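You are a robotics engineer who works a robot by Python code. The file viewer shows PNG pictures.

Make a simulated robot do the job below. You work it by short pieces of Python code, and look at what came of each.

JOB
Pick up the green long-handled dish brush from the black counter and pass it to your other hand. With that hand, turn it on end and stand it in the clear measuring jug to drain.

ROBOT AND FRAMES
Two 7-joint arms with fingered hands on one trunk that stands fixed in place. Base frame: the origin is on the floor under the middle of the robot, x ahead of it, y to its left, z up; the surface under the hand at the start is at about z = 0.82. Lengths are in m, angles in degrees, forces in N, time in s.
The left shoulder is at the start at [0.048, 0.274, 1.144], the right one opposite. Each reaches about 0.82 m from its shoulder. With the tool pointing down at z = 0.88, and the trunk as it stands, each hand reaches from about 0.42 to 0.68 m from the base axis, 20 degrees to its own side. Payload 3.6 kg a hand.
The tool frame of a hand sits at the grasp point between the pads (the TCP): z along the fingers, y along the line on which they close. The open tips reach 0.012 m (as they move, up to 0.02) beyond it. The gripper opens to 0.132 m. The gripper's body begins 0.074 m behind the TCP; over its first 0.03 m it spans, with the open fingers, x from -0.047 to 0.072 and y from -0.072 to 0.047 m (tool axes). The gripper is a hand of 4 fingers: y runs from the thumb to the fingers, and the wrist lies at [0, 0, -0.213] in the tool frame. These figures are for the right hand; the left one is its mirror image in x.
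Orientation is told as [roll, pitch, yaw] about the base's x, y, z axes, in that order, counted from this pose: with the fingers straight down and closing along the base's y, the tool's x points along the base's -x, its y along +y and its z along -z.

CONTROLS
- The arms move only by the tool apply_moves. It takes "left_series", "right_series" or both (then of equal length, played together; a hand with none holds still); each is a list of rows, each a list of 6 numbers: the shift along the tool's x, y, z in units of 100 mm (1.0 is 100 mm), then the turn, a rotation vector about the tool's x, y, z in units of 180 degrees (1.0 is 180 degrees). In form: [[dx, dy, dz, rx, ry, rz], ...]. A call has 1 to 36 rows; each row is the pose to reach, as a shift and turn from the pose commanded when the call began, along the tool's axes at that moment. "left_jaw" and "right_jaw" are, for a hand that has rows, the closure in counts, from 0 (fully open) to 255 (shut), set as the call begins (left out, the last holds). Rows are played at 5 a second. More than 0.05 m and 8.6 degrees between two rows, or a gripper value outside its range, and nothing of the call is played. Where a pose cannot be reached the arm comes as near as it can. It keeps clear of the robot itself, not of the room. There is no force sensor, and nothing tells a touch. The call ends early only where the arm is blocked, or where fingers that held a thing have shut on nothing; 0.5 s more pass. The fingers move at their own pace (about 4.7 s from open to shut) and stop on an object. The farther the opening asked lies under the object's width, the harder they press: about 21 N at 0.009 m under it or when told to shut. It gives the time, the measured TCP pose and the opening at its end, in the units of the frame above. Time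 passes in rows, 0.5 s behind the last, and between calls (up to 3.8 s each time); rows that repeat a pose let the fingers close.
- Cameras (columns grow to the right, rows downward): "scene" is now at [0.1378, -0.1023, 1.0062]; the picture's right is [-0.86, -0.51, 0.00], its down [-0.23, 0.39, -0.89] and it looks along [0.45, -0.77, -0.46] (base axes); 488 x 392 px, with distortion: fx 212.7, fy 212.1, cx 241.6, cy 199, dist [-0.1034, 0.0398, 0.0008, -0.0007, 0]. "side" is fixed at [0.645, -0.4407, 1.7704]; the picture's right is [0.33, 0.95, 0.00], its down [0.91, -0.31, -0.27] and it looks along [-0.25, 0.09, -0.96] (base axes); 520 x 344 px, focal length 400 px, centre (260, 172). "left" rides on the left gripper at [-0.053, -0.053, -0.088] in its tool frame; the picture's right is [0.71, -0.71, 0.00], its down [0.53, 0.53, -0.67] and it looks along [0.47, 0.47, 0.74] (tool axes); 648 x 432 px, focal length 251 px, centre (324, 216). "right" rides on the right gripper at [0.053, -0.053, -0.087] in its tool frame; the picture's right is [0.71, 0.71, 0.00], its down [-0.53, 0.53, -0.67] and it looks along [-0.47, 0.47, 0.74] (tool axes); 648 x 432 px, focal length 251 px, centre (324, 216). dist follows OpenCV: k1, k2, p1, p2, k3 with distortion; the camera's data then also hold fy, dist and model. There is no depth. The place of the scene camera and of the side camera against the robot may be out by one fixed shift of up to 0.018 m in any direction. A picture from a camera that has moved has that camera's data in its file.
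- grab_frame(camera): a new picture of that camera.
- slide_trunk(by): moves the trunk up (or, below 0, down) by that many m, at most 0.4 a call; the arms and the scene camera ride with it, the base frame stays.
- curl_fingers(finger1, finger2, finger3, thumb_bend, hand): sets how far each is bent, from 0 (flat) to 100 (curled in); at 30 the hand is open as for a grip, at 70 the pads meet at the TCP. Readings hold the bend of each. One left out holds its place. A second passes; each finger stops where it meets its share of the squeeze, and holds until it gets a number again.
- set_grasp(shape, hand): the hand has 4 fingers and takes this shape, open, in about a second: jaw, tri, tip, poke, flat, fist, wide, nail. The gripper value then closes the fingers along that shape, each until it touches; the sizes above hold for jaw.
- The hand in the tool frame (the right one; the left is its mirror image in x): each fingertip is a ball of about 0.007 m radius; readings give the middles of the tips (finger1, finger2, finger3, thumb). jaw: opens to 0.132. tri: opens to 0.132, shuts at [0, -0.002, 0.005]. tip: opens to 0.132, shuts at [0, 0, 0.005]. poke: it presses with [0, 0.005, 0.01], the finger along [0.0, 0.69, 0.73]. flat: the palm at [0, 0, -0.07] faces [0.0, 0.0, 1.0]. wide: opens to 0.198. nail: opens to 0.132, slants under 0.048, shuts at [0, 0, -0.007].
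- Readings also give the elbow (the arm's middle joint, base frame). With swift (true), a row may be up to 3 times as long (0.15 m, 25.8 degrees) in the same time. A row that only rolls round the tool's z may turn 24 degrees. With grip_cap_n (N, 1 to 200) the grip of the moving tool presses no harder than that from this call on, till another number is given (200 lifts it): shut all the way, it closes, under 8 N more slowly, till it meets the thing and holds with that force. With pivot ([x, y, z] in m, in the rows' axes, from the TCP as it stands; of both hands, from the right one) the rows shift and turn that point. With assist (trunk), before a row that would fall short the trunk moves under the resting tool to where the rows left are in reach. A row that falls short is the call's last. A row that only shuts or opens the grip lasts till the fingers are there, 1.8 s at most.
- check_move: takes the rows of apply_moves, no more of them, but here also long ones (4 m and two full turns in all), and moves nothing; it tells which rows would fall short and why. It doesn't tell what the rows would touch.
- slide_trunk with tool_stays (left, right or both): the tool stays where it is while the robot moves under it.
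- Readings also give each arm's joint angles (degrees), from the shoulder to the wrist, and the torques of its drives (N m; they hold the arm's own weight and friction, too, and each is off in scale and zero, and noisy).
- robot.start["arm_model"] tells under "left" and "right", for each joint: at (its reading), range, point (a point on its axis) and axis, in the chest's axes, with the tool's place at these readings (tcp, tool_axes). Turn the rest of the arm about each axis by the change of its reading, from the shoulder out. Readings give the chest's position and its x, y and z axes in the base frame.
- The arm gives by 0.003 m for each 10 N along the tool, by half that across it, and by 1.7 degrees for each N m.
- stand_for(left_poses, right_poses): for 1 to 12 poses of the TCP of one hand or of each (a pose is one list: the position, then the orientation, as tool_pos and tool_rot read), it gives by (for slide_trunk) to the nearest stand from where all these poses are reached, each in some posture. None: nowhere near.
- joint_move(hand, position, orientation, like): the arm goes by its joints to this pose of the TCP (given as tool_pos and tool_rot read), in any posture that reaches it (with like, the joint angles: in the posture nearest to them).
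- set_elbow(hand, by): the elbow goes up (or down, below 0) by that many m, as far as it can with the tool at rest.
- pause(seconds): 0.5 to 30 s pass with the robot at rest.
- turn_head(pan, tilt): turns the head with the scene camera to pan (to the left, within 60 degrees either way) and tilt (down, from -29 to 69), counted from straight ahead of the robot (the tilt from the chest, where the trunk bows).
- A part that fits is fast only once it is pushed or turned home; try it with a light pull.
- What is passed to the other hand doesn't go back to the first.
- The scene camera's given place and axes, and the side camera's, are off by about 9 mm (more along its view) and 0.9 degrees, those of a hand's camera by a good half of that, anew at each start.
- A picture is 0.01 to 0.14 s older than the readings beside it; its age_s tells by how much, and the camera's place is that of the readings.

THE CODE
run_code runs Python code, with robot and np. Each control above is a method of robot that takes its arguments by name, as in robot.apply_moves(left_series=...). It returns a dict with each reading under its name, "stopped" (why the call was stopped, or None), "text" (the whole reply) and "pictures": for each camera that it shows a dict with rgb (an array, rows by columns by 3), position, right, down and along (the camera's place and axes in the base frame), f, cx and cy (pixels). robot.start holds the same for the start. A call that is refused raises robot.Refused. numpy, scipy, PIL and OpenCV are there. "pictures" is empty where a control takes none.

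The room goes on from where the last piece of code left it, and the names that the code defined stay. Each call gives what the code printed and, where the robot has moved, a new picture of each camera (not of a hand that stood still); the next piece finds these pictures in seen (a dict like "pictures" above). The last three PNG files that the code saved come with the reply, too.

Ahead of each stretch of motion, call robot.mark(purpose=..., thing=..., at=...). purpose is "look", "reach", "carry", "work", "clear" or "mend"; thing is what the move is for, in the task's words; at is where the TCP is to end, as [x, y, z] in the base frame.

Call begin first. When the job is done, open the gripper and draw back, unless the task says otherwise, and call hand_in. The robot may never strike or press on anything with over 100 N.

Request:
begin()

```text
The code runs in /workdir/runs/start0.
clock: 0.0
left_tool_pos: [0.3488, -0.0632, 1.0747]
left_tool_rot: [0.0, 0.0, 0.1]
left_grip_width: 0.1319
left_shape: jaw
left_bend: [30.0, 30.0, 30.0, 30.0]
left_fingertips: [[-0.0728, 0.0003, 0.0046], [0.0, 0.0729, 0.0048], [0.0731, 0.0001, 0.0048], [-0.0005, -0.0735, 0.0056]]
left_joint angles: [113.0, 20.0, -68.4, 87.3, -69.7, 94.9, 3.2]
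left_joint torques: [14.3, 4.69, 5.24, 0.24, 0.01, -0.05, 0.04]
left_elbow: [0.335, 0.2221, 1.256]
right_tool_pos: [0.3783, -0.4616, 1.0355]
right_tool_rot: [0.0, 0.1, -0.1]
right_grip_width: 0.1322
right_shape: jaw
right_bend: [30.0, 30.0, 30.0, 30.0]
right_fingertips: [[0.0723, -0.0003, 0.0054], [0.0003, 0.0718, 0.0045], [-0.0722, -0.0002, 0.0046], [0.0005, -0.0728, 0.0047]]
right_joint angles: [42.8, 91.0, -18.1, 107.9, -79.0, 107.7, 121.6]
right_joint torques: [7.19, 8.75, 6.33, -0.55, -0.07, -0.03, 0.01]
right_elbow: [0.1286, -0.5794, 1.1581]
trunk travel left (down, up): [-0.394, 0.281]
chest position: [0.0096, -0.0003, 1.1166]
chest axes: [[0.9992, 0.0002, -0.0412], [-0.0002, 1.0, 0.0001], [0.0412, -0.0001, 0.9992]]
head pan, tilt: [-59.4, 27.2]
at 0 s; pictures: scene, right, left, side
```

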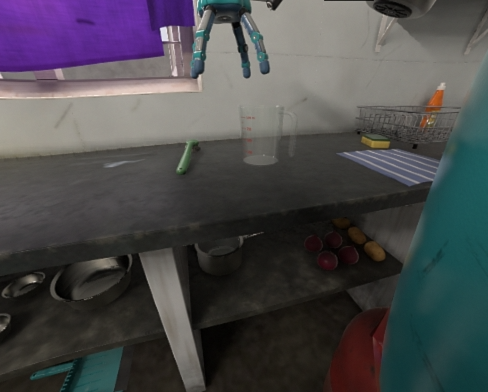

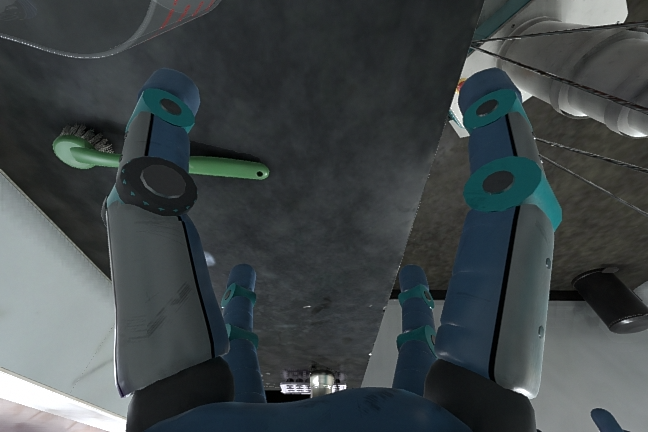

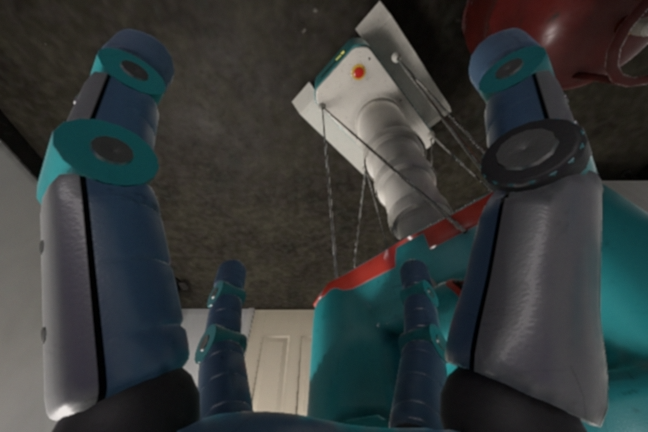

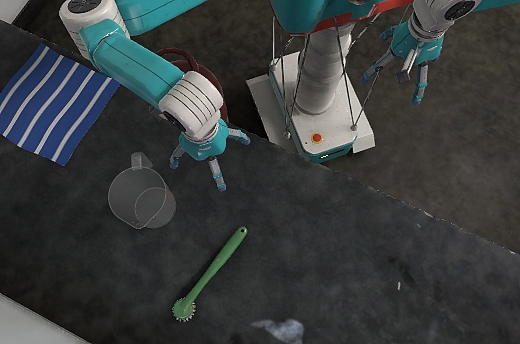

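```python
import numpy as np, cv2, json
from PIL import Image
S=robot.start
print(S.keys())
for k,v in S.items():
    if k not in('pictures','text'): print(k, v)
for k,p in S['pictures'].items():
    print(k,{a:(b if a!='rgb' else b.shape) for a,b in p.items()})
def save(p,name,box=None,sc=3):
    im=Image.fromarray(p['rgb'] if isinstance(p,dict) else p)
    if box: im=im.crop(box)
    im=im.resize((int(im.width*sc),int(im.height*sc)),Image.BICUBIC); im.save(name)
P0=S['pictures']
save(P0['side'],'side.png',(80,120,280,344),5)
save(P0['scene'],'scene.png',(150,70,330,200),6)
save(P0['right'],'right.png',(0,0,330,220),3.5)
```

```text
dict_keys(['stopped', 'text', 'clock', 'left_tool_pos', 'left_tool_rot', 'left_grip_width', 'left_shape', 'left_bend', 'left_fingertips', 'left_joint angles', 'left_joint torques', 'left_elbow', 'right_tool_pos', 'right_tool_rot', 'right_grip_width', 'right_shape', 'right_bend', 'right_fingertips', 'right_joint angles', 'right_joint torques', 'right_elbow', 'trunk travel left (down, up)', 'chest position', 'chest axes', 'head pan, tilt', 'pictures', 'arm_model'])
stopped None
clock 0.0
left_tool_pos [0.3488, -0.0632, 1.0747]
left_tool_rot [0.0, 0.0, 0.1]
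left_grip_width 0.1319
left_shape jaw
left_bend [30.0, 30.0, 30.0, 30.0]
left_fingertips [[-0.0728, 0.0003, 0.0046], [0.0, 0.0729, 0.0048], [0.0731, 0.0001, 0.0048], [-0.0005, -0.0735, 0.0056]]
left_joint angles [113.0, 20.0, -68.4, 87.3, -69.7, 94.9, 3.2]
left_joint torques [14.3, 4.69, 5.24, 0.24, 0.01, -0.05, 0.04]
left_elbow [0.335, 0.2221, 1.256]
right_tool_pos [0.3783, -0.4616, 1.0355]
right_tool_rot [0.0, 0.1, -0.1]
right_grip_width 0.1322
right_shape jaw
right_bend [30.0, 30.0, 30.0, 30.0]
right_fingertips [[0.0723, -0.0003, 0.0054], [0.0003, 0.0718, 0.0045], [-0.0722, -0.0002, 0.0046], [0.0005, -0.0728, 0.0047]]
right_joint angles [42.8, 91.0, -18.1, 107.9, -79.0, 107.7, 121.6]
right_joint torques [7.19, 8.75, 6.33, -0.55, -0.07, -0.03, 0.01]
right_elbow [0.1286, -0.5794, 1.1581]
trunk travel left (down, up) [-0.394, 0.281]
chest position [0.0096, -0.0003, 1.1166]
chest axes [[0.9992, 0.0002, -0.0412], [-0.0002, 1.0, 0.0001], [0.0412, -0.0001, 0.9992]]
head pan, tilt [-59.4, 27.2]
arm_model {'left': {'at': [112.96, 19.98, -68.42, 87.31, -69.72, 94.94, 3.23], 'range': [[-66.0, 170.0], [-23.0, 147.0], [-147.0, 147.0], [2.0, 144.0], [-164.0, 164.0], [-115.0, 115.0], [-172.0, 172.0]], 'point': [[0.0191, 0.2147, 0.0015], [0.0375, 0.2744, 0.0282], [0.1236, 0.268, 0.0644], [0.3214, 0.2241, 0.151], [0.3429, 0.1317, 0.1699], [0.3314, -0.0631, 0.1863], [0.3337, -0.0631, 0.1314]], 'axis': [[0.0002, -0.9554, -0.2955], [-0.3908, -0.272, 0.8793], [-0.9194, 0.0687, -0.3874], [0.38, -0.1001, -0.9196], [0.0587, 0.9947, -0.084], [0.9976, -0.0553, 0.0414], [-0.0414, 0.0004, 0.9991]], 'slides': [False, False, False, False, False, False, False], 'tcp': [0.3403, -0.0631, -0.0264], 'tool_axes': [[-0.9991, -0.001, -0.0414], [-0.001, 1.0, -0.0004], [0.0414, -0.0004, -0.9991]]}, 'right':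 {'at': [42.81, 90.97, -18.15, 107.88, -78.98, 107.68, 121.57], 'range': [[-66.0, 170.0], [-23.0, 147.0], [-147.0, 147.0], [2.0, 144.0], [-164.0, 164.0], [-115.0, 115.0], [-172.0, 172.0]], 'point': [[0.019, -0.2145, 0.0015], [0.0327, -0.281, 0.0066], [0.0505, -0.3725, 0.0149], [0.1181, -0.5799, 0.0453], [0.205, -0.5592, 0.0822], [0.3614, -0.4614, 0.1481], [0.3637, -0.4614, 0.0932]], 'axis': [[-0.0002, -0.9553, 0.2956], [-0.7331, -0.2009, -0.6497], [0.1897, -0.9779, 0.0882], [-0.3923, 0.0069, 0.9198], [0.7983, 0.4993, 0.3367], [-0.5235, 0.8517, -0.0217], [0.0411, -0.0002, -0.9992]], 'slides': [False, False, False, False, False, False, False], 'tcp': [0.3701, -0.4615, -0.0646], 'tool_axes': [[-0.9992, -0.0006, -0.0411], [-0.0006, 1.0, -0.0003], [0.0411, -0.0002, -0.9992]]}}
scene {'position': array([ 0.1378, -0.1023,  1.0062]), 'right': array([-8.603e-01, -5.097e-01,  6.000e-04]), 'down': array([-0.2336,  0.3931, -0.8893]), 'along': array([ 0.4531, -0.7653, -0.4572]), 'f': 212.7, 'cx': 241.6, 'cy': 199.0, 'fy': 212.1, 'dist': array([-0.1034,  0.0398,  0.0008, -0.0007,  0.    ]), 'model': 'radial', 'age_s': 0.044, 'rgb': (392, 488, 3)}
right {'position': array([ 0.3246, -0.5148,  1.1222]), 'right': array([-7.076e-01,  7.066e-01,  2.000e-04]), 'down': array([0.5261, 0.5267, 0.6678]), 'along': array([ 0.4717,  0.4725, -0.7444]), 'f': 251.0, 'cx': 324.0, 'cy': 216.0, 'age_s': 0.041, 'rgb': (432, 648, 3)}
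left {'position': array([ 0.4027, -0.1183,  1.1622]), 'right': array([-0.7065, -0.7077,  0.0014]), 'down': array([-0.5257,  0.526 ,  0.6685]), 'along': array([-0.4739,  0.4715, -0.7438]), 'f': 251.0, 'cx': 324.0, 'cy': 216.0, 'age_s': 0.018, 'rgb': (432, 648, 3)}
side {'position': array([ 0.645 , -0.4407,  1.7704]), 'right': array([0.3251, 0.9457, 0.    ]), 'down': array([ 0.9117, -0.3134, -0.2657]), 'along': array([-0.2513,  0.0864, -0.9641]), 'f': 400.2, 'cx': 260.0, 'cy': 172.0, 'age_s': 0.027, 'rgb': (344, 520, 3)}
at 0 s; pictures: side.png, scene.png, right.png
```

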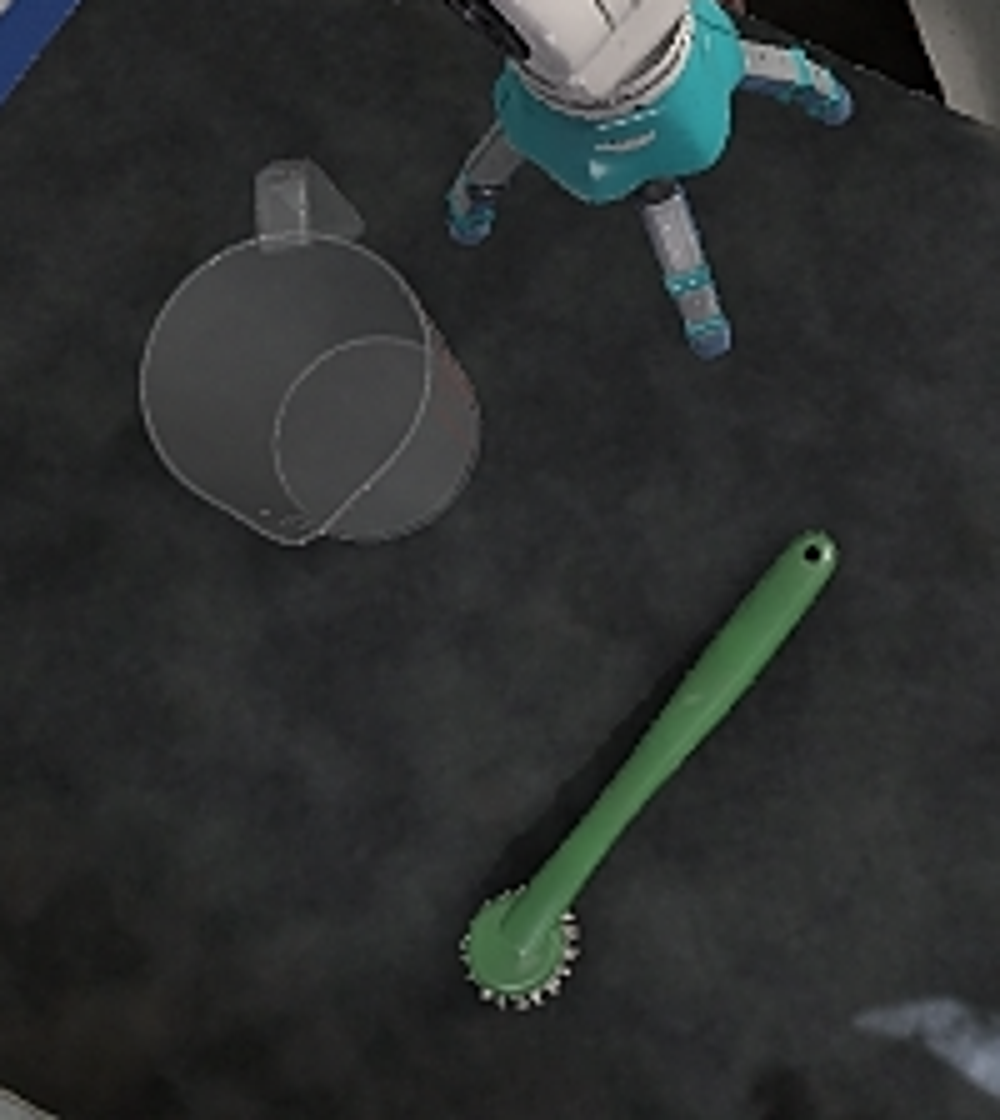

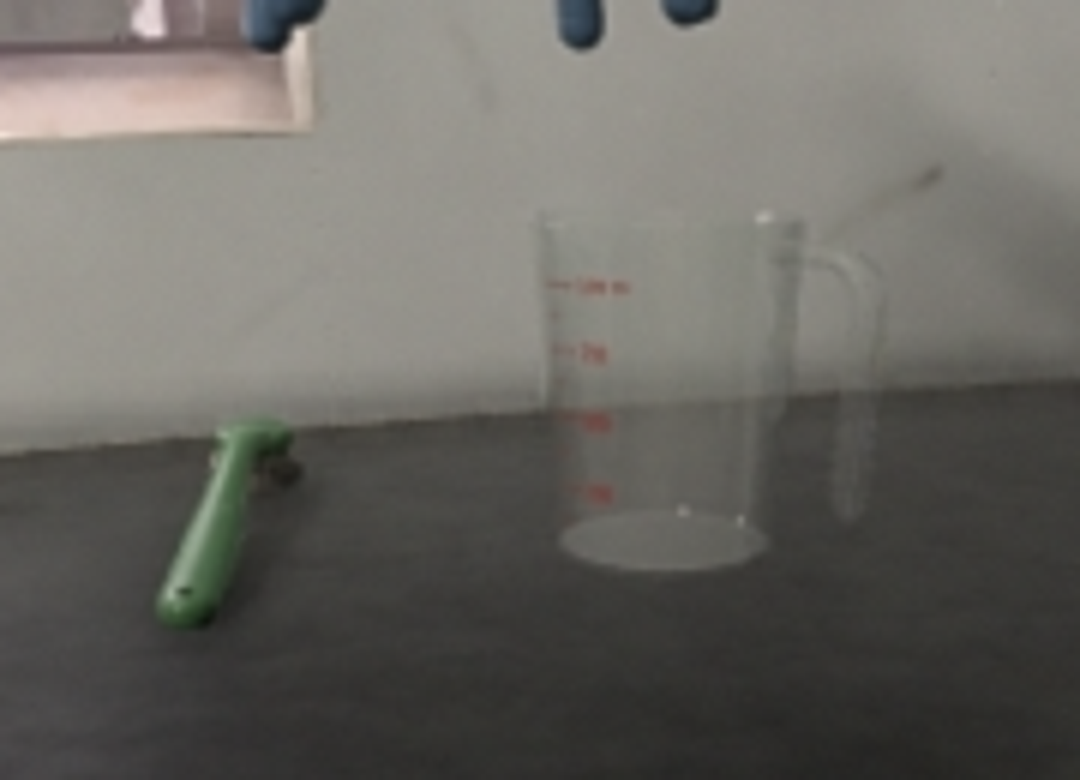

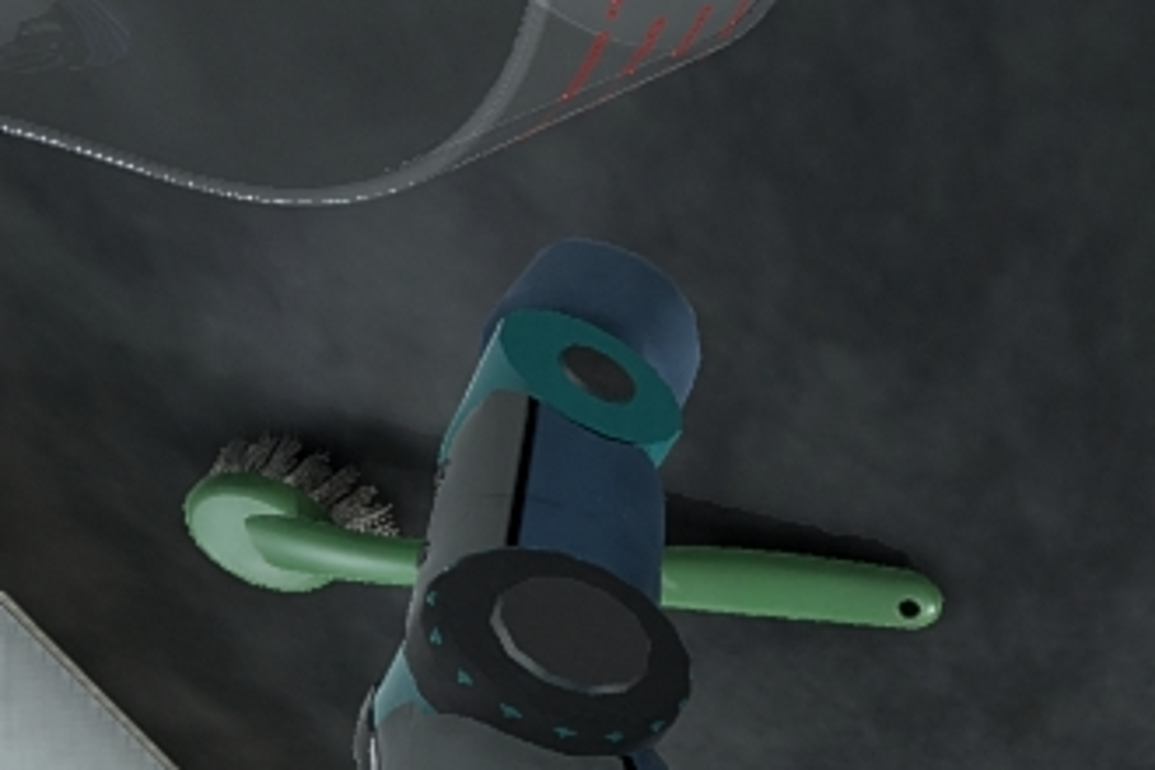

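```python
from scipy.spatial.transform import Rotation as Rot
from scipy.optimize import least_squares
def ray(p,u,v):
    if 'dist' in p and p.get('dist') is not None:
        K=np.array([[p['f'],0,p['cx']],[0,p.get('fy',p['f']),p['cy']],[0,0,1]])
        x,y=cv2.undistortPoints(np.array([[[u,v]]],float),K,np.array(p['dist']))[0,0]
    else:
        x=(u-p['cx'])/p['f']; y=(v-p['cy'])/p['f']
    d=x*np.array(p['right'])+y*np.array(p['down'])+np.array(p['along'])
    return np.array(p['position']),d/np.linalg.norm(d)
def proj(p,X):
    X=np.atleast_2d(X)-np.array(p['position'])
    c=np.stack([X@p['right'],X@p['down'],X@p['along']],1)
    x=c[:,0]/c[:,2]; y=c[:,1]/c[:,2]
    if p.get('dist') is not None:
        k1,k2,p1,p2,k3=p['dist']; r2=x*x+y*y; s=1+k1*r2+k2*r2**2+k3*r2**3
        x,y=x*s+2*p1*x*y+p2*(r2+2*x*x), y*s+p1*(r2+2*y*y)+2*p2*x*y
    return np.stack([p['f']*x+p['cx'],p.get('fy',p['f'])*y+p['cy']],1)
def onz(p,u,v,z):
    o,d=ray(p,u,v); return o+d*(z-o[2])/d[2]
def tri(obs):
    A=np.zeros((3,3));b=np.zeros(3)
    rs=[ray(*o) for o in obs]
    for o,d in rs:
        M=np.eye(3)-np.outer(d,d);A+=M;b+=M@o
    X=np.linalg.solve(A,b)
    return X,[float(np.linalg.norm(np.cross(X-o,d))) for o,d in rs]
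R0=np.diag([-1.,1,-1])
def Rof(rpy): return Rot.from_euler('xyz',rpy,degrees=True).as_matrix()@R0
def rpyof(R): return Rot.from_matrix(R@R0.T).as_euler('xyz',degrees=True)
np.set_printoptions(precision=4,suppress=True)
sd,sc,rc=P0['side'],P0['scene'],P0['right']
hole=[(sd,80+812/5-.5,120+553/5-.5),(sc,150+185/6-.5,70+591/6-.5),(rc,909/3.5-.5,608/3.5-.5)]
print('hole',tri(hole), [onz(*o,0.835) for o in hole])
head=[(sd,80+515/5-.5,120+945/5-.5),(sc,150+254/6-.5,70+430/6-.5),(rc,250/3.5-.5,535/3.5-.5)]
print('head',tri(head), [onz(*o,0.86) for o in head])
jb=[(sd,80+378/5-.5,120+440/5-.5),(sc,150+663/6-.5,70+541/6-.5)]
print('jug bottom',tri(jb),[onz(*o,0.823) for o in jb])
jt=[(sd,80+286/5-.5,120+378/5-.5),(sc,150+670/6-.5,70+218/6-.5)]
print('jug top',tri(jt))
for h in('right','left'):
    R=Rof(S[h+'_tool_rot']);T=np.array(S[h+'_tool_pos'])
    tips=np.array(S[h+'_fingertips'])@R.T+T
    print(h,tips,'side',proj(sd,tips),'scene',proj(sc,tips))
save(P0['side'],'side.png',(340,0,480,130),7)
save(P0['scene'],'scene.png',(170,0,300,100),8)
save(P0['side'],'side2.png',None,2.5)
```

```text
hole (array([ 0.5168, -0.4461,  0.8365]), [0.005172967067095512, 0.003550647937118645, 0.0038568868349337505]) [array([ 0.5203, -0.4424,  0.835 ]), array([ 0.5254, -0.4569,  0.835 ]), array([ 0.5135, -0.4478,  0.835 ])]
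head (array([ 0.6379, -0.622 ,  0.8559]), [0.006253722032733154, 0.004231523050772904, 0.005413987556428889]) [array([ 0.6422, -0.6165,  0.86  ]), array([ 0.6365, -0.6228,  0.86  ]), array([ 0.6263, -0.6219,  0.86  ])]
jug bottom (array([ 0.3951, -0.6249,  0.8303]), [0.007292127163168936, 0.007292127163168933]) [array([ 0.3998, -0.6223,  0.823 ]), array([ 0.403 , -0.6573,  0.823 ])]
jug top (array([ 0.3961, -0.6253,  0.9733]), [0.006022978534391199, 0.006022978534391266])
right [[ 0.306  -0.4618  1.0302]
 [ 0.3781 -0.3898  1.031 ]
 [ 0.4505 -0.4619  1.0308]
 [ 0.3777 -0.5344  1.0308]] side [[194.6495 118.8693]
 [240.2906 139.9509]
 [216.1386 185.6033]
 [169.0263 162.7468]] scene [[264.8271  77.4152]
 [202.6605  75.9064]
 [198.1609  79.7914]
 [248.2402  80.1396]]
left [[ 0.4216 -0.0628  1.0701]
 [ 0.3487  0.0097  1.0699]
 [ 0.2757 -0.0632  1.0699]
 [ 0.3494 -0.1367  1.0691]] side [[409.1823 100.7312]
 [427.2412  57.7375]
 [378.4033  37.6283]
 [358.6262  80.0684]] scene [[-8.5382e+03 -3.3614e+03]
 [ 2.7421e+06  7.0974e+05]
 [-1.4346e+09 -7.5915e+08]
 [-2.8251e+02 -1.7745e+02]]
at 0 s; pictures: side.png, scene.png, side2.png
```

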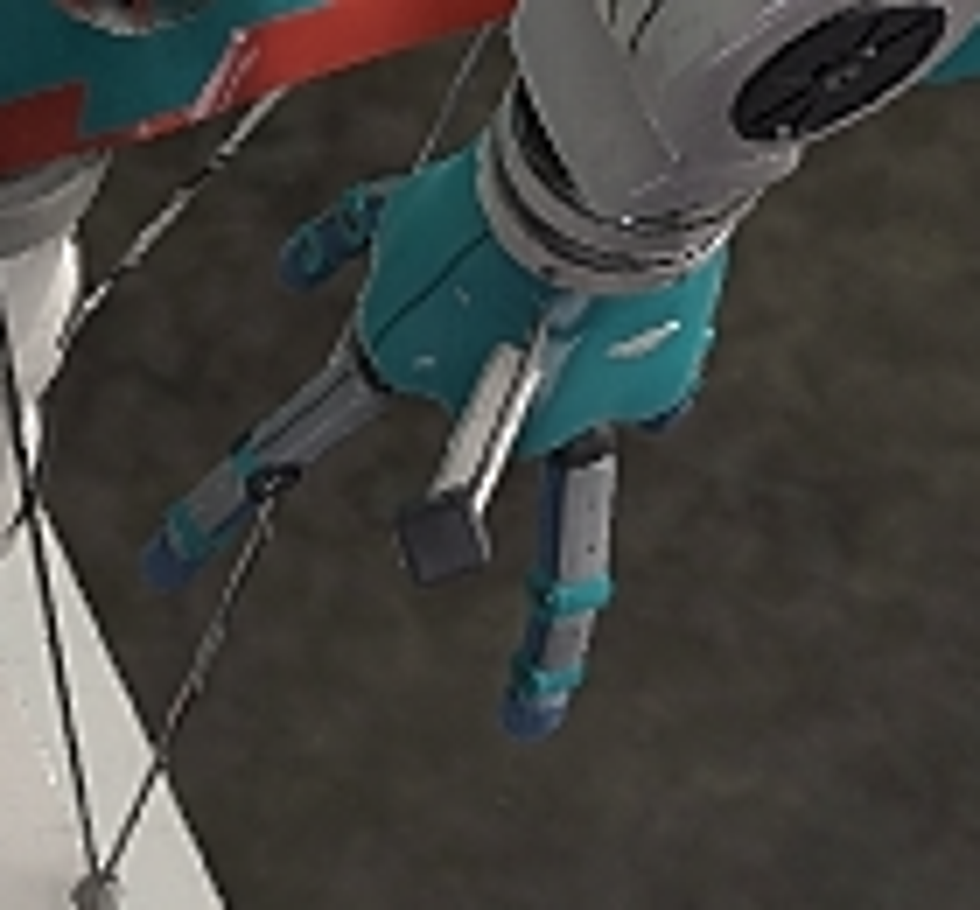

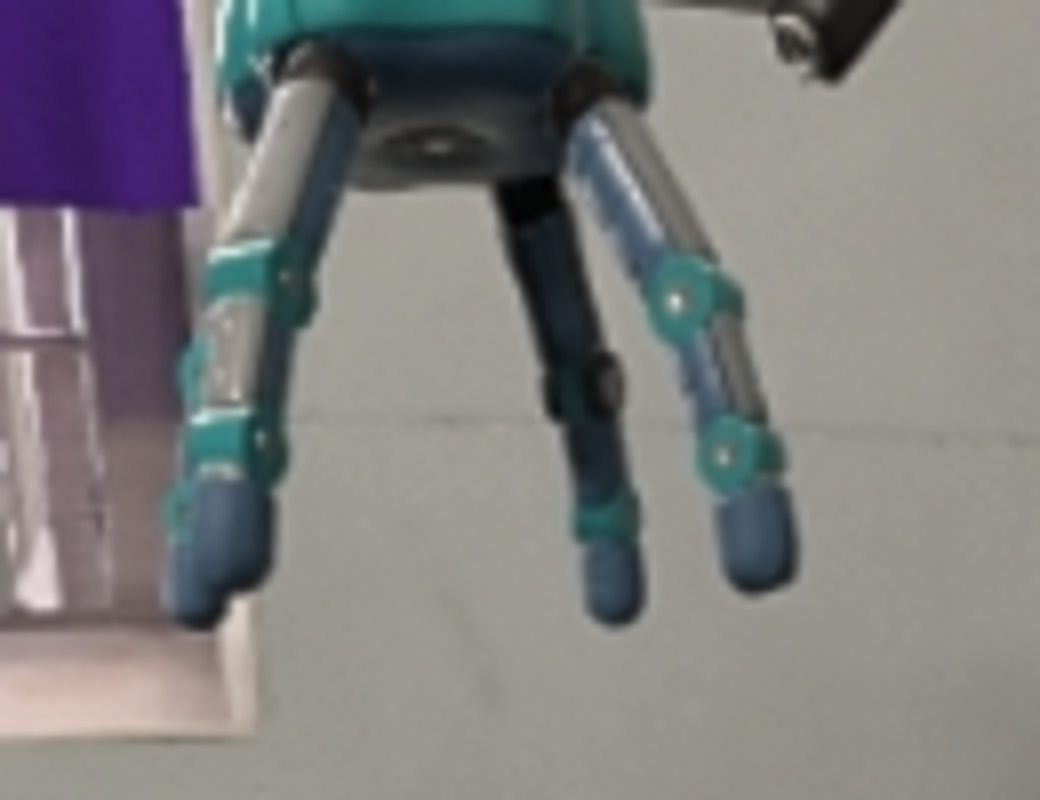

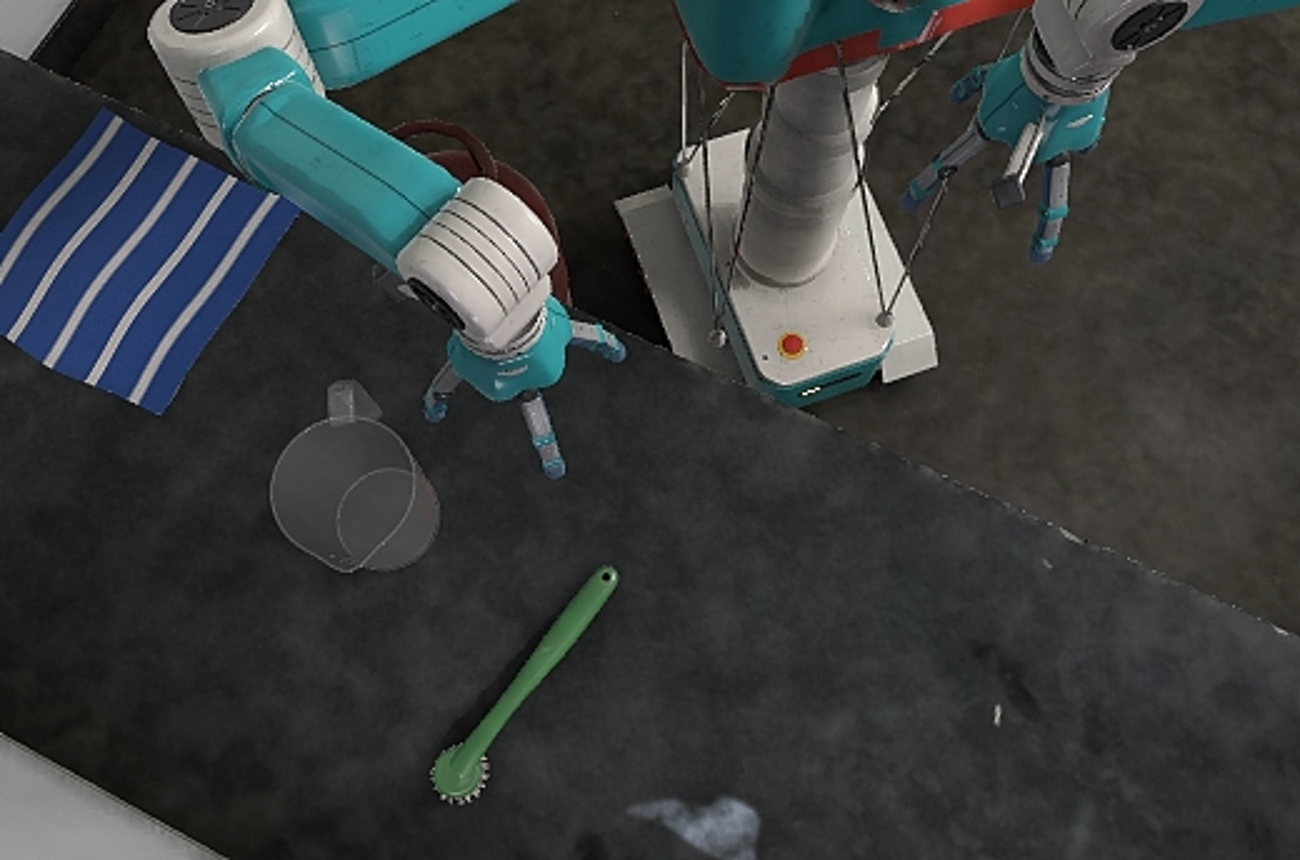

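```python
def adj(p,x):
    q=dict(p); Rr=Rot.from_rotvec(x[3:6]).as_matrix()
    q['position']=np.array(p['position'])+x[:3]
    for k in('right','down','along'): q[k]=Rr@np.array(p[k])
    return q
def tipsW(r,h):
    return np.array(r[h+'_fingertips'])@Rof(r[h+'_tool_rot']).T+np.array(r[h+'_tool_pos'])
tr,tl=tipsW(S,'right'),tipsW(S,'left')
known=[('side',tr[1],(245.9,140.5)),('side',tr[2],(221.3,187.1)),('side',tr[3],(173.5,164.7)),
('side',tl[0],(415.2,101.8)),('side',tl[3],(363.5,80.4)),('side',tl[2],(382.6,37.4)),
('scene',tr[0],(264.5,68.9)),('scene',tr[1],(198.9,68.9)),('scene',tr[2],(193.9,74.5)),('scene',tr[3],(246.4,74.1))]
unk={'hole':[('side',)+hole[0][1:],('scene',)+hole[1][1:],('right',)+hole[2][1:]],
'head':[('side',)+head[0][1:],('scene',)+head[1][1:],('right',)+head[2][1:]],
'jb':[('side',)+jb[0][1:],('scene',)+jb[1][1:]],'jt':[('side',)+jt[0][1:],('scene',)+jt[1][1:]]}
x0=np.concatenate([np.zeros(18)]+[tri([(P0[c],u,v) for c,u,v in o])[0] for o in unk.values()])
def res(x):
    C={c:adj(P0[c],x[6*i:6*i+6]) for i,c in enumerate(('side','scene','right'))}
    r=[]
    for c,X,uv in known: r+=list((proj(C[c],X)[0]-uv)/0.7)
    for i,o in enumerate(unk.values()):
        for c,u,v in o: r+=list((proj(C[c],x[18+3*i:21+3*i])[0]-(u,v))/(0.7 if i!=1 else 1.5))
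    for i,(a,b) in enumerate(((.01,.01),(.01,.01),(.003,.006))):
        r+=list(x[6*i:6*i+3]/a)+list(x[6*i+3:6*i+6]/b)
    return np.array(r)
sol=least_squares(res,x0); X=sol.x
print(X[:18].reshape(3,6)); print(dict(zip(unk,X[18:].reshape(-1,3)))); print(sol.fun.round(1))
def tryf(f,**k):
    try:
        r=f(**k); return r.get('text',r) if isinstance(r,dict) else r
    except robot.Refused as e: return 'REFUSED '+str(e)
print(tryf(robot.stand_for,right_poses=[[0.57,-0.53,0.84,0,0,35]]))
print(tryf(robot.stand_for,left_poses=[[0.54,-0.48,0.84,0,0,35]]))
def frame(z,y):
    z=np.array(z,float);z/=np.linalg.norm(z);y=np.array(y,float);y=y-z*(y@z);y/=np.linalg.norm(y)
    return np.stack([np.cross(y,z),y,z],1)
a=np.array([0.567,-0.824,0]); n=np.array([0.824,0.567,0])
for t in (20,30,45,60,75):
    R=frame(a*np.sin(np.radians(t))+np.array([0,0,-1])*np.cos(np.radians(t)),n)
    print(t,tryf(robot.stand_for,left_poses=[[0.535,-0.475,0.84]+list(rpyof(R))]))
R=frame([0.3,-0.95,0],[1,0,0])
print(tryf(robot.stand_for,left_poses=[[0.395,-0.62,1.03]+list(rpyof(R))]))
```

```text
[[-0.0033 -0.0066 -0.0029 -0.0034  0.0045 -0.0039]
 [ 0.0065 -0.0123 -0.0084  0.0114 -0.0111 -0.0048]
 [ 0.0002 -0.002  -0.0005 -0.0025  0.0002 -0.0012]]
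{'hole': array([ 0.513 , -0.4512,  0.8354]), 'head': array([ 0.634 , -0.6275,  0.8532]), 'jb': array([ 0.3916, -0.631 ,  0.8235]), 'jt': array([ 0.3916, -0.6325,  0.9642])}
[-1.   1.1 -0.   0.1  0.5 -0.3 -0.6 -1.2  0.3  0.2  0.9  0.6 -0.6  0.9
 -0.3 -0.5  1.1 -0.3  0.5 -0.2  0.3 -0.2 -0.2 -0.1 -0.2 -0.2 -0.2  0.
  0.   0.   0.   0.1 -0.2 -0.2 -0.3  0.1 -0.1 -0.1 -0.1  0.  -0.3 -0.7
 -0.3 -0.3  0.4 -0.4  0.7 -1.2 -0.8  1.1 -1.1 -0.5  0.1 -0.7 -0.2 -0.4
  0.  -0.2]
by: -0.2
by: None
20 by: None
30 by: None
45 by: None
60 by: None
75 by: None
solution.py:74: UserWarning: Gimbal lock detected. Setting third angle to zero since it is not possible to uniquely determine all angles.
by: None
at 0 s; pictures: scene, side
```

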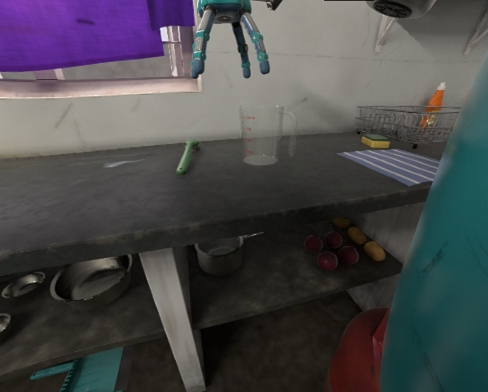

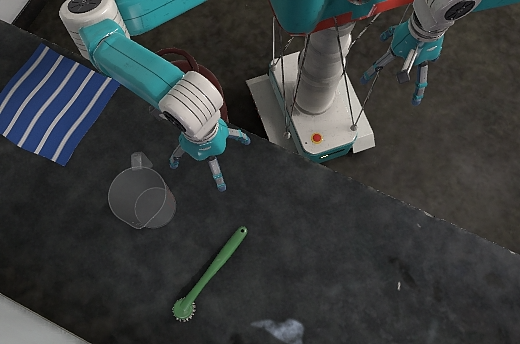

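```python
import time, warnings
warnings.filterwarnings('ignore')
cur={h:(np.array(S[h+'_tool_pos']),Rof(S[h+'_tool_rot'])) for h in('left','right')}
def row(h,p,R,base=None):
    p0,Rb=base or cur[h]
    return list((Rb.T@(np.array(p)-p0))/0.1)+list(Rot.from_matrix(Rb.T@R).as_rotvec()/np.pi)
t0=time.time()
R=frame([0.36,-0.93,-0.05],[1,0,0])
r=robot.check_move(left_series=[row('left',[0.392,-0.63,1.05],R)]);print(r, time.time()-t0)
R=frame(a*np.sin(np.radians(45))+np.array([0,0,-1])*np.cos(np.radians(45)),n)
r=robot.check_move(left_series=[row('left',[0.535,-0.475,0.84],R)]);print(r['text'])
R=frame([0,0,-1],n)
r=robot.check_move(right_series=[row('right',[0.57,-0.53,0.84],R)]);print(r['text'])
for d in (0.7,0.75,0.78,0.8,0.82,0.85,0.88,0.92):
    u=np.array([0.344,-0.905,0]);u/=np.linalg.norm(u)
    p=np.array([0.048,0.274,1.05])+u*d
    t0=time.time()
    print(d,p,tryf(robot.stand_for,left_poses=[list(p)+list(rpyof(frame(u+[0,0,-0.02],[1,0,0.02])))]),time.time()-t0)
```

```text
{'stopped': None, 'text': "left hand would fall short: row 1 (row 1: the arm would meet the robot's body; short by 0.466 m and 87.0 degrees; no clear posture reaches the last pose from here; with assist the robot looks for a place from which the rows are in reach)\nleft fingertips at the last pose, as now bent (base frame): [[0.393, -0.639, 1.124], [0.461, -0.609, 1.053], [0.393, -0.631, 0.979], [0.325, -0.661, 1.05]]", 'left hand would fall short': "row 1 (row 1: the arm would meet the robot's body; short by 0.466 m and 87.0 degrees; no clear posture reaches the last pose from here; with assist the robot looks for a place from which the rows are in reach)", 'left fingertips at the last pose, as now bent (base frame)': [[0.393, -0.639, 1.124], [0.461, -0.609, 1.053], [0.393, -0.631, 0.979], [0.325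, -0.661, 1.05]], 'pictures': {}} 0.5868239402770996
left hand would fall short: row 1 (row 1: the arm would meet the robot's body; short by 0.397 m and 55.0 degrees; no clear posture reaches the last pose from here; with assist the robot looks for a place from which the rows are in reach)
left fingertips at the last pose, as now bent (base frame): [[0.565, -0.521, 0.89], [0.596, -0.437, 0.838], [0.507, -0.436, 0.787], [0.476, -0.519, 0.838]]
every row is in reach
right fingertips at the last pose, as now bent (base frame): [[0.528, -0.47, 0.837], [0.628, -0.489, 0.837], [0.61, -0.589, 0.837], [0.509, -0.571, 0.837]]
0.7 [ 0.2967 -0.3803  1.05  ] by: -0.3 0.12038373947143555
0.75 [ 0.3145 -0.4271  1.05  ] by: None 0.11913895606994629
0.78 [ 0.3251 -0.4551  1.05  ] by: None 0.11597537994384766
0.8 [ 0.3322 -0.4738  1.05  ] by: None 0.11122417449951172
0.82 [ 0.3394 -0.4925  1.05  ] by: None 0.11952590942382812
0.85 [ 0.35   -0.5205  1.05  ] by: None 0.11513781547546387
0.88 [ 0.3607 -0.5486  1.05  ] by: None 0.11012554168701172
0.92 [ 0.3749 -0.586   1.05  ] by: None 0.11306428909301758
at 0 s; pictures: scene, side
```

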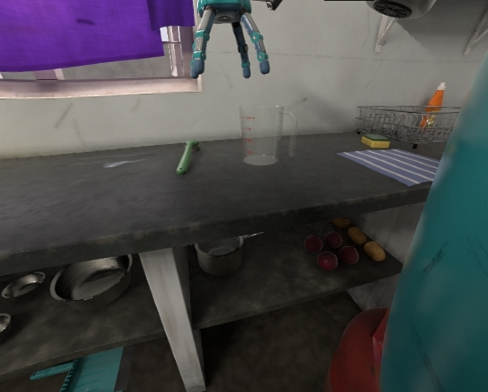

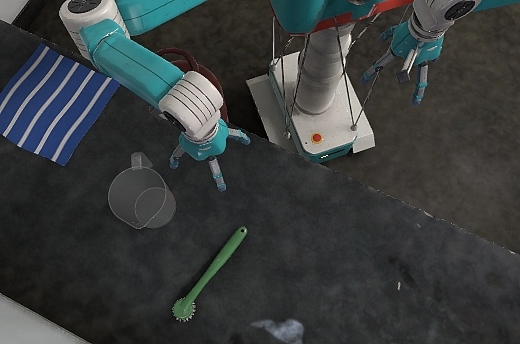

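```python
CX={c:X[6*i:6*i+6].copy() for i,c in enumerate(('side','scene','right'))}
sdC=adj(sd,CX['side']); scC=adj(sc,CX['scene'])
for uv in [(0,20),(80,55),(252,136),(330,168),(428,214),(519,255)]: print('edge',onz(sdC,*uv,0.82))
for uv in [(0,293),(90,343)]: print('wall',onz(sdC,*uv,0.82))
def sf(h,p,R):
    r=robot.stand_for(**{h+'_poses':[[float(v) for v in list(p)+list(rpyof(R))]]}); return r.get('by')
for z in (0.7,0.85,1.0,1.15):
    print(z,[(round(x,2),sf('left',[x,0.274,z],frame([1,0,-0.02],[0,1,0]))) for x in np.arange(0.7,1.25,0.04)])
print()
for z in (0.85,1.0,1.1):
  print('z',z)
  for y in np.arange(-0.25,-0.6,-0.04):
    out=[]
    for x in np.arange(0.3,0.8,0.05):
        u=np.array([x,y,z])-np.array([0.2,0.274,1.0])
        out.append(sf('left',[x,y,z],frame(u,[1,0.3,0])))
    print(round(y,2),out)
```

```text
edge [-0.2572 -0.8986  0.82  ]
edge [-0.0764 -0.7132  0.82  ]
edge [ 0.295  -0.3526  0.82  ]
edge [ 0.4378 -0.1984  0.82  ]
edge [ 0.6209 -0.0207  0.82  ]
edge [0.7771 0.1363 0.82  ]
wall [ 0.4653 -1.0164  0.82  ]
wall [ 0.6361 -0.846   0.82  ]
0.7 [(np.float64(0.7), -0.2), (np.float64(0.74), -0.3), (np.float64(0.78), -0.3), (np.float64(0.82), -0.3), (np.float64(0.86), -0.3), (np.float64(0.9), None), (np.float64(0.94), None), (np.float64(0.98), None), (np.float64(1.02), None), (np.float64(1.06), None), (np.float64(1.1), None), (np.float64(1.14), None), (np.float64(1.18), None), (np.float64(1.22), None)]
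0.85 [(np.float64(0.7), -0.1), (np.float64(0.74), -0.2), (np.float64(0.78), -0.3), (np.float64(0.82), -0.3), (np.float64(0.86), -0.3), (np.float64(0.9), None), (np.float64(0.94), None), (np.float64(0.98), None), (np.float64(1.02), None), (np.float64(1.06), None), (np.float64(1.1), None), (np.float64(1.14), None), (np.float64(1.18), None), (np.float64(1.22), None)]
1.0 [(np.float64(0.7), 0.0), (np.float64(0.74), -0.1), (np.float64(0.78), -0.2), (np.float64(0.82), -0.2), (np.float64(0.86), -0.3), (np.float64(0.9), None), (np.float64(0.94), None), (np.float64(0.98), None), (np.float64(1.02), None), (np.float64(1.06), None), (np.float64(1.1), None), (np.float64(1.14), None), (np.float64(1.18), None), (np.float64(1.22), None)]
1.15 [(np.float64(0.7), 0.0), (np.float64(0.74), 0.0), (np.float64(0.78), 0.0), (np.float64(0.82), 0.0), (np.float64(0.86), None), (np.float64(0.9), None), (np.float64(0.94), None), (np.float64(0.98), None), (np.float64(1.02), None), (np.float64(1.06), None), (np.float64(1.1), None), (np.float64(1.14), None), (np.float64(1.18), None), (np.float64(1.22), None)]

z 0.85
-0.25 [0.0, 0.0, -0.1, -0.1, -0.2, -0.3, -0.3, -0.3, None, None]
-0.29 [0.0, -0.1, -0.1, -0.2, -0.3, -0.3, -0.2, None, None, None]
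-0.33 [-0.1, -0.2, -0.2, -0.2, None, None, None, None, None, None]
-0.37 [None, None, None, None, None, None, None, None, None, None]
-0.41 [None, None, None, None, None, None, None, None, None, None]
-0.45 [None, None, None, None, None, None, None, None, None, None]
-0.49 [None, None, None, None, None, None, None, None, None, None]
-0.53 [None, None, None, None, None, None, None, None, None, None]
-0.57 [None, None, None, None, None, None, None, None, None, None]
z 1.0
-0.25 [0.0, 0.0, 0.0, 0.0, -0.1, -0.2, -0.2, -0.2, None, None]
-0.29 [0.0, 0.0, 0.0, -0.1, -0.2, -0.2, None, None, None, None]
-0.33 [-0.3, 0.0, -0.2, -0.2, None, None, None, None, None, None]
-0.37 [-0.3, -0.3, -0.3, None, None, None, None, None, None, None]
-0.41 [None, None, None, None, None, None, None, None, None, None]
-0.45 [None, None, None, None, None, None, None, None, None, None]
-0.49 [None, None, None, None, None, None, None, None, None, None]
-0.53 [None, None, None, None, None, None, None, None, None, None]
-0.57 [None, None, None, None, None, None, None, None, None, None]
z 1.1
-0.25 [0.0, 0.0, 0.0, 0.0, -0.1, -0.1, -0.1, None, None, None]
-0.29 [0.0, 0.0, 0.0, -0.2, -0.1, -0.1, None, None, None, None]
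-0.33 [-0.2, 0.0, 0.0, 0.0, -0.3, None, None, None, None, None]
-0.37 [-0.3, -0.3, -0.3, None, None, None, None, None, None, None]
-0.41 [None, None, None, None, None, None, None, None, None, None]
-0.45 [None, None, None, None, None, None, None, None, None, None]
-0.49 [None, None, None, None, None, None, None, None, None, None]
-0.53 [None, None, None, None, None, None, None, None, None, None]
-0.57 [None, None, None, None, None, None, None, None, None, None]
at 0 s; pictures: scene, side
```

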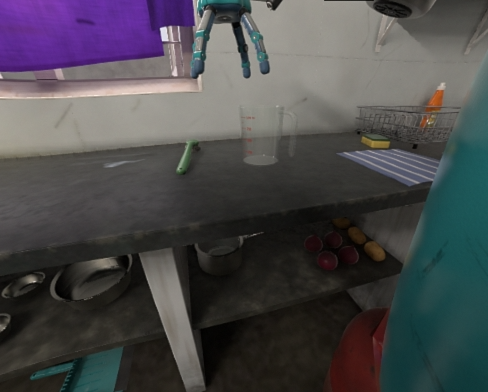

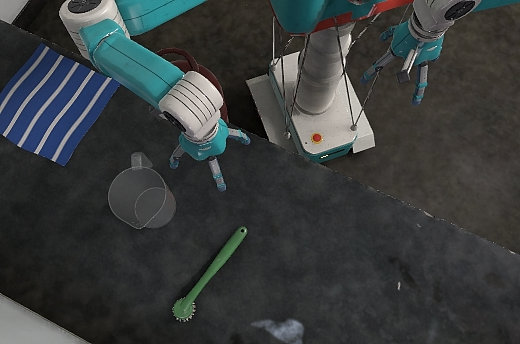

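```python
rcC=adj(rc,CX['right'])
Hh=X[18:21].copy(); Hd=X[21:24].copy()
a=Hd-Hh;a[2]=0;print('len',np.linalg.norm(a));a/=np.linalg.norm(a);n=np.array([-a[1],a[0],0]);print(a,np.degrees(np.arctan2(a[1],a[0])))
from scipy.ndimage import map_coordinates
def green(p):
    im=p['rgb'].astype(float); return (im[...,1]-(im[...,0]+im[...,2])/2)/(im.sum(2)/3+20)
gs,gr=green(sd),green(rc)
def samp(g,p,Xs):
    uv=proj(p,Xs); return map_coordinates(g,[uv[:,1],uv[:,0]],order=1)
for s in np.arange(-0.015,0.25,0.01):
    z=0.83+0.13*max(s,0)
    ts=np.arange(-0.04,0.04,0.0005)
    c=Hh+a*s;c[2]=z
    v=samp(gs,sdC,c+ts[:,None]*n)>0.15
    if not v.any(): print(round(s,3),'-');continue
    t0,t1=ts[v].min(),ts[v].max()
    c2=c+n*(t0+t1)/2
    w=samp(gr,rcC,c2+ts[:,None]*np.array([0,0,1]))>0.17
    d=c2-rcC['position'];el=np.arctan2(-d[2],abs(d@n))
    print(round(s,3),'lat %.4f w %.4f'%((t0+t1)/2,t1-t0), ('z %.4f appw %.4f el %.0f'%(z+(ts[w].min()+ts[w].max())/2,(ts[w].max()-ts[w].min())*np.cos(el),np.degrees(el))) if w.any() else '')
def avg(cam,k=8):
    ps=[robot.grab_frame(camera=cam)['pictures'][cam] for _ in range(k)]
    p=dict(ps[-1]);p['rgb']=np.mean([q['rgb'] for q in ps],0).round().astype(np.uint8);return p
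def saveE(p,name,box,sc,lo=1,hi=99):
    im=p['rgb'][box[1]:box[3],box[0]:box[2]].astype(float)
    l,h=np.percentile(im,[lo,hi]);im=np.clip((im-l)/(h-l),0,1)*255
    cv2.imwrite(name,cv2.resize(im.astype(np.uint8)[...,::-1],None,fx=sc,fy=sc,interpolation=cv2.INTER_CUBIC))
scA=avg('scene');sdA=avg('side')
saveE(scA,'a.png',(230,95,310,175),12)
saveE(sdA,'b.png',(100,145,190,235),11)
```

```text
len 0.2138475182975152
[ 0.5656 -0.8247  0.    ] -55.55779055077367
-0.015 -
-0.005 lat 0.0005 w 0.0210 z 0.8300 appw 0.0193 el 57
0.005 lat 0.0010 w 0.0270 z 0.8279 appw 0.0246 el 56
0.015 lat 0.0013 w 0.0285 z 0.8279 appw 0.0261 el 56
0.025 lat 0.0013 w 0.0275 z 0.8285 appw 0.0270 el 56
0.035 lat 0.0015 w 0.0300 z 0.8291 appw 0.0274 el 56
0.045 lat 0.0010 w 0.0300 z 0.8311 appw 0.0272 el 56
0.055 lat 0.0015 w 0.0300 z 0.8301 appw 0.0282 el 56
0.065 lat 0.0008 w 0.0305 z 0.8324 appw 0.0282 el 56
0.075 lat 0.0008 w 0.0295 z 0.8350 appw 0.0268 el 56
0.085 lat 0.0008 w 0.0285 z 0.8316 appw 0.0210 el 55
0.095 lat 0.0005 w 0.0270 
0.105 lat 0.0005 w 0.0250 
0.115 lat -0.0002 w 0.0245 
0.125 lat -0.0002 w 0.0225 
0.135 lat -0.0007 w 0.0215 
0.145 lat -0.0005 w 0.0210 
0.155 lat -0.0010 w 0.0210 z 0.8687 appw 0.0017 el 55
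0.165 lat -0.0007 w 0.0225 z 0.8577 appw 0.0159 el 55
0.175 lat -0.0005 w 0.0230 z 0.8570 appw 0.0189 el 54
0.185 lat -0.0005 w 0.0240 z 0.8618 appw 0.0236 el 54
0.195 lat -0.0007 w 0.0255 z 0.8589 appw 0.0216 el 54
0.205 lat 0.0005 w 0.0400 z 0.8529 appw 0.0262 el 54
0.215 lat -0.0002 w 0.0435 z 0.8469 appw 0.0265 el 54
0.225 lat 0.0015 w 0.0360 z 0.8390 appw 0.0235 el 54
0.235 lat -0.0020 w 0.0050 z 0.8358 appw 0.0180 el 54
0.245 -
at 0 s; pictures: a.png, b.png
```

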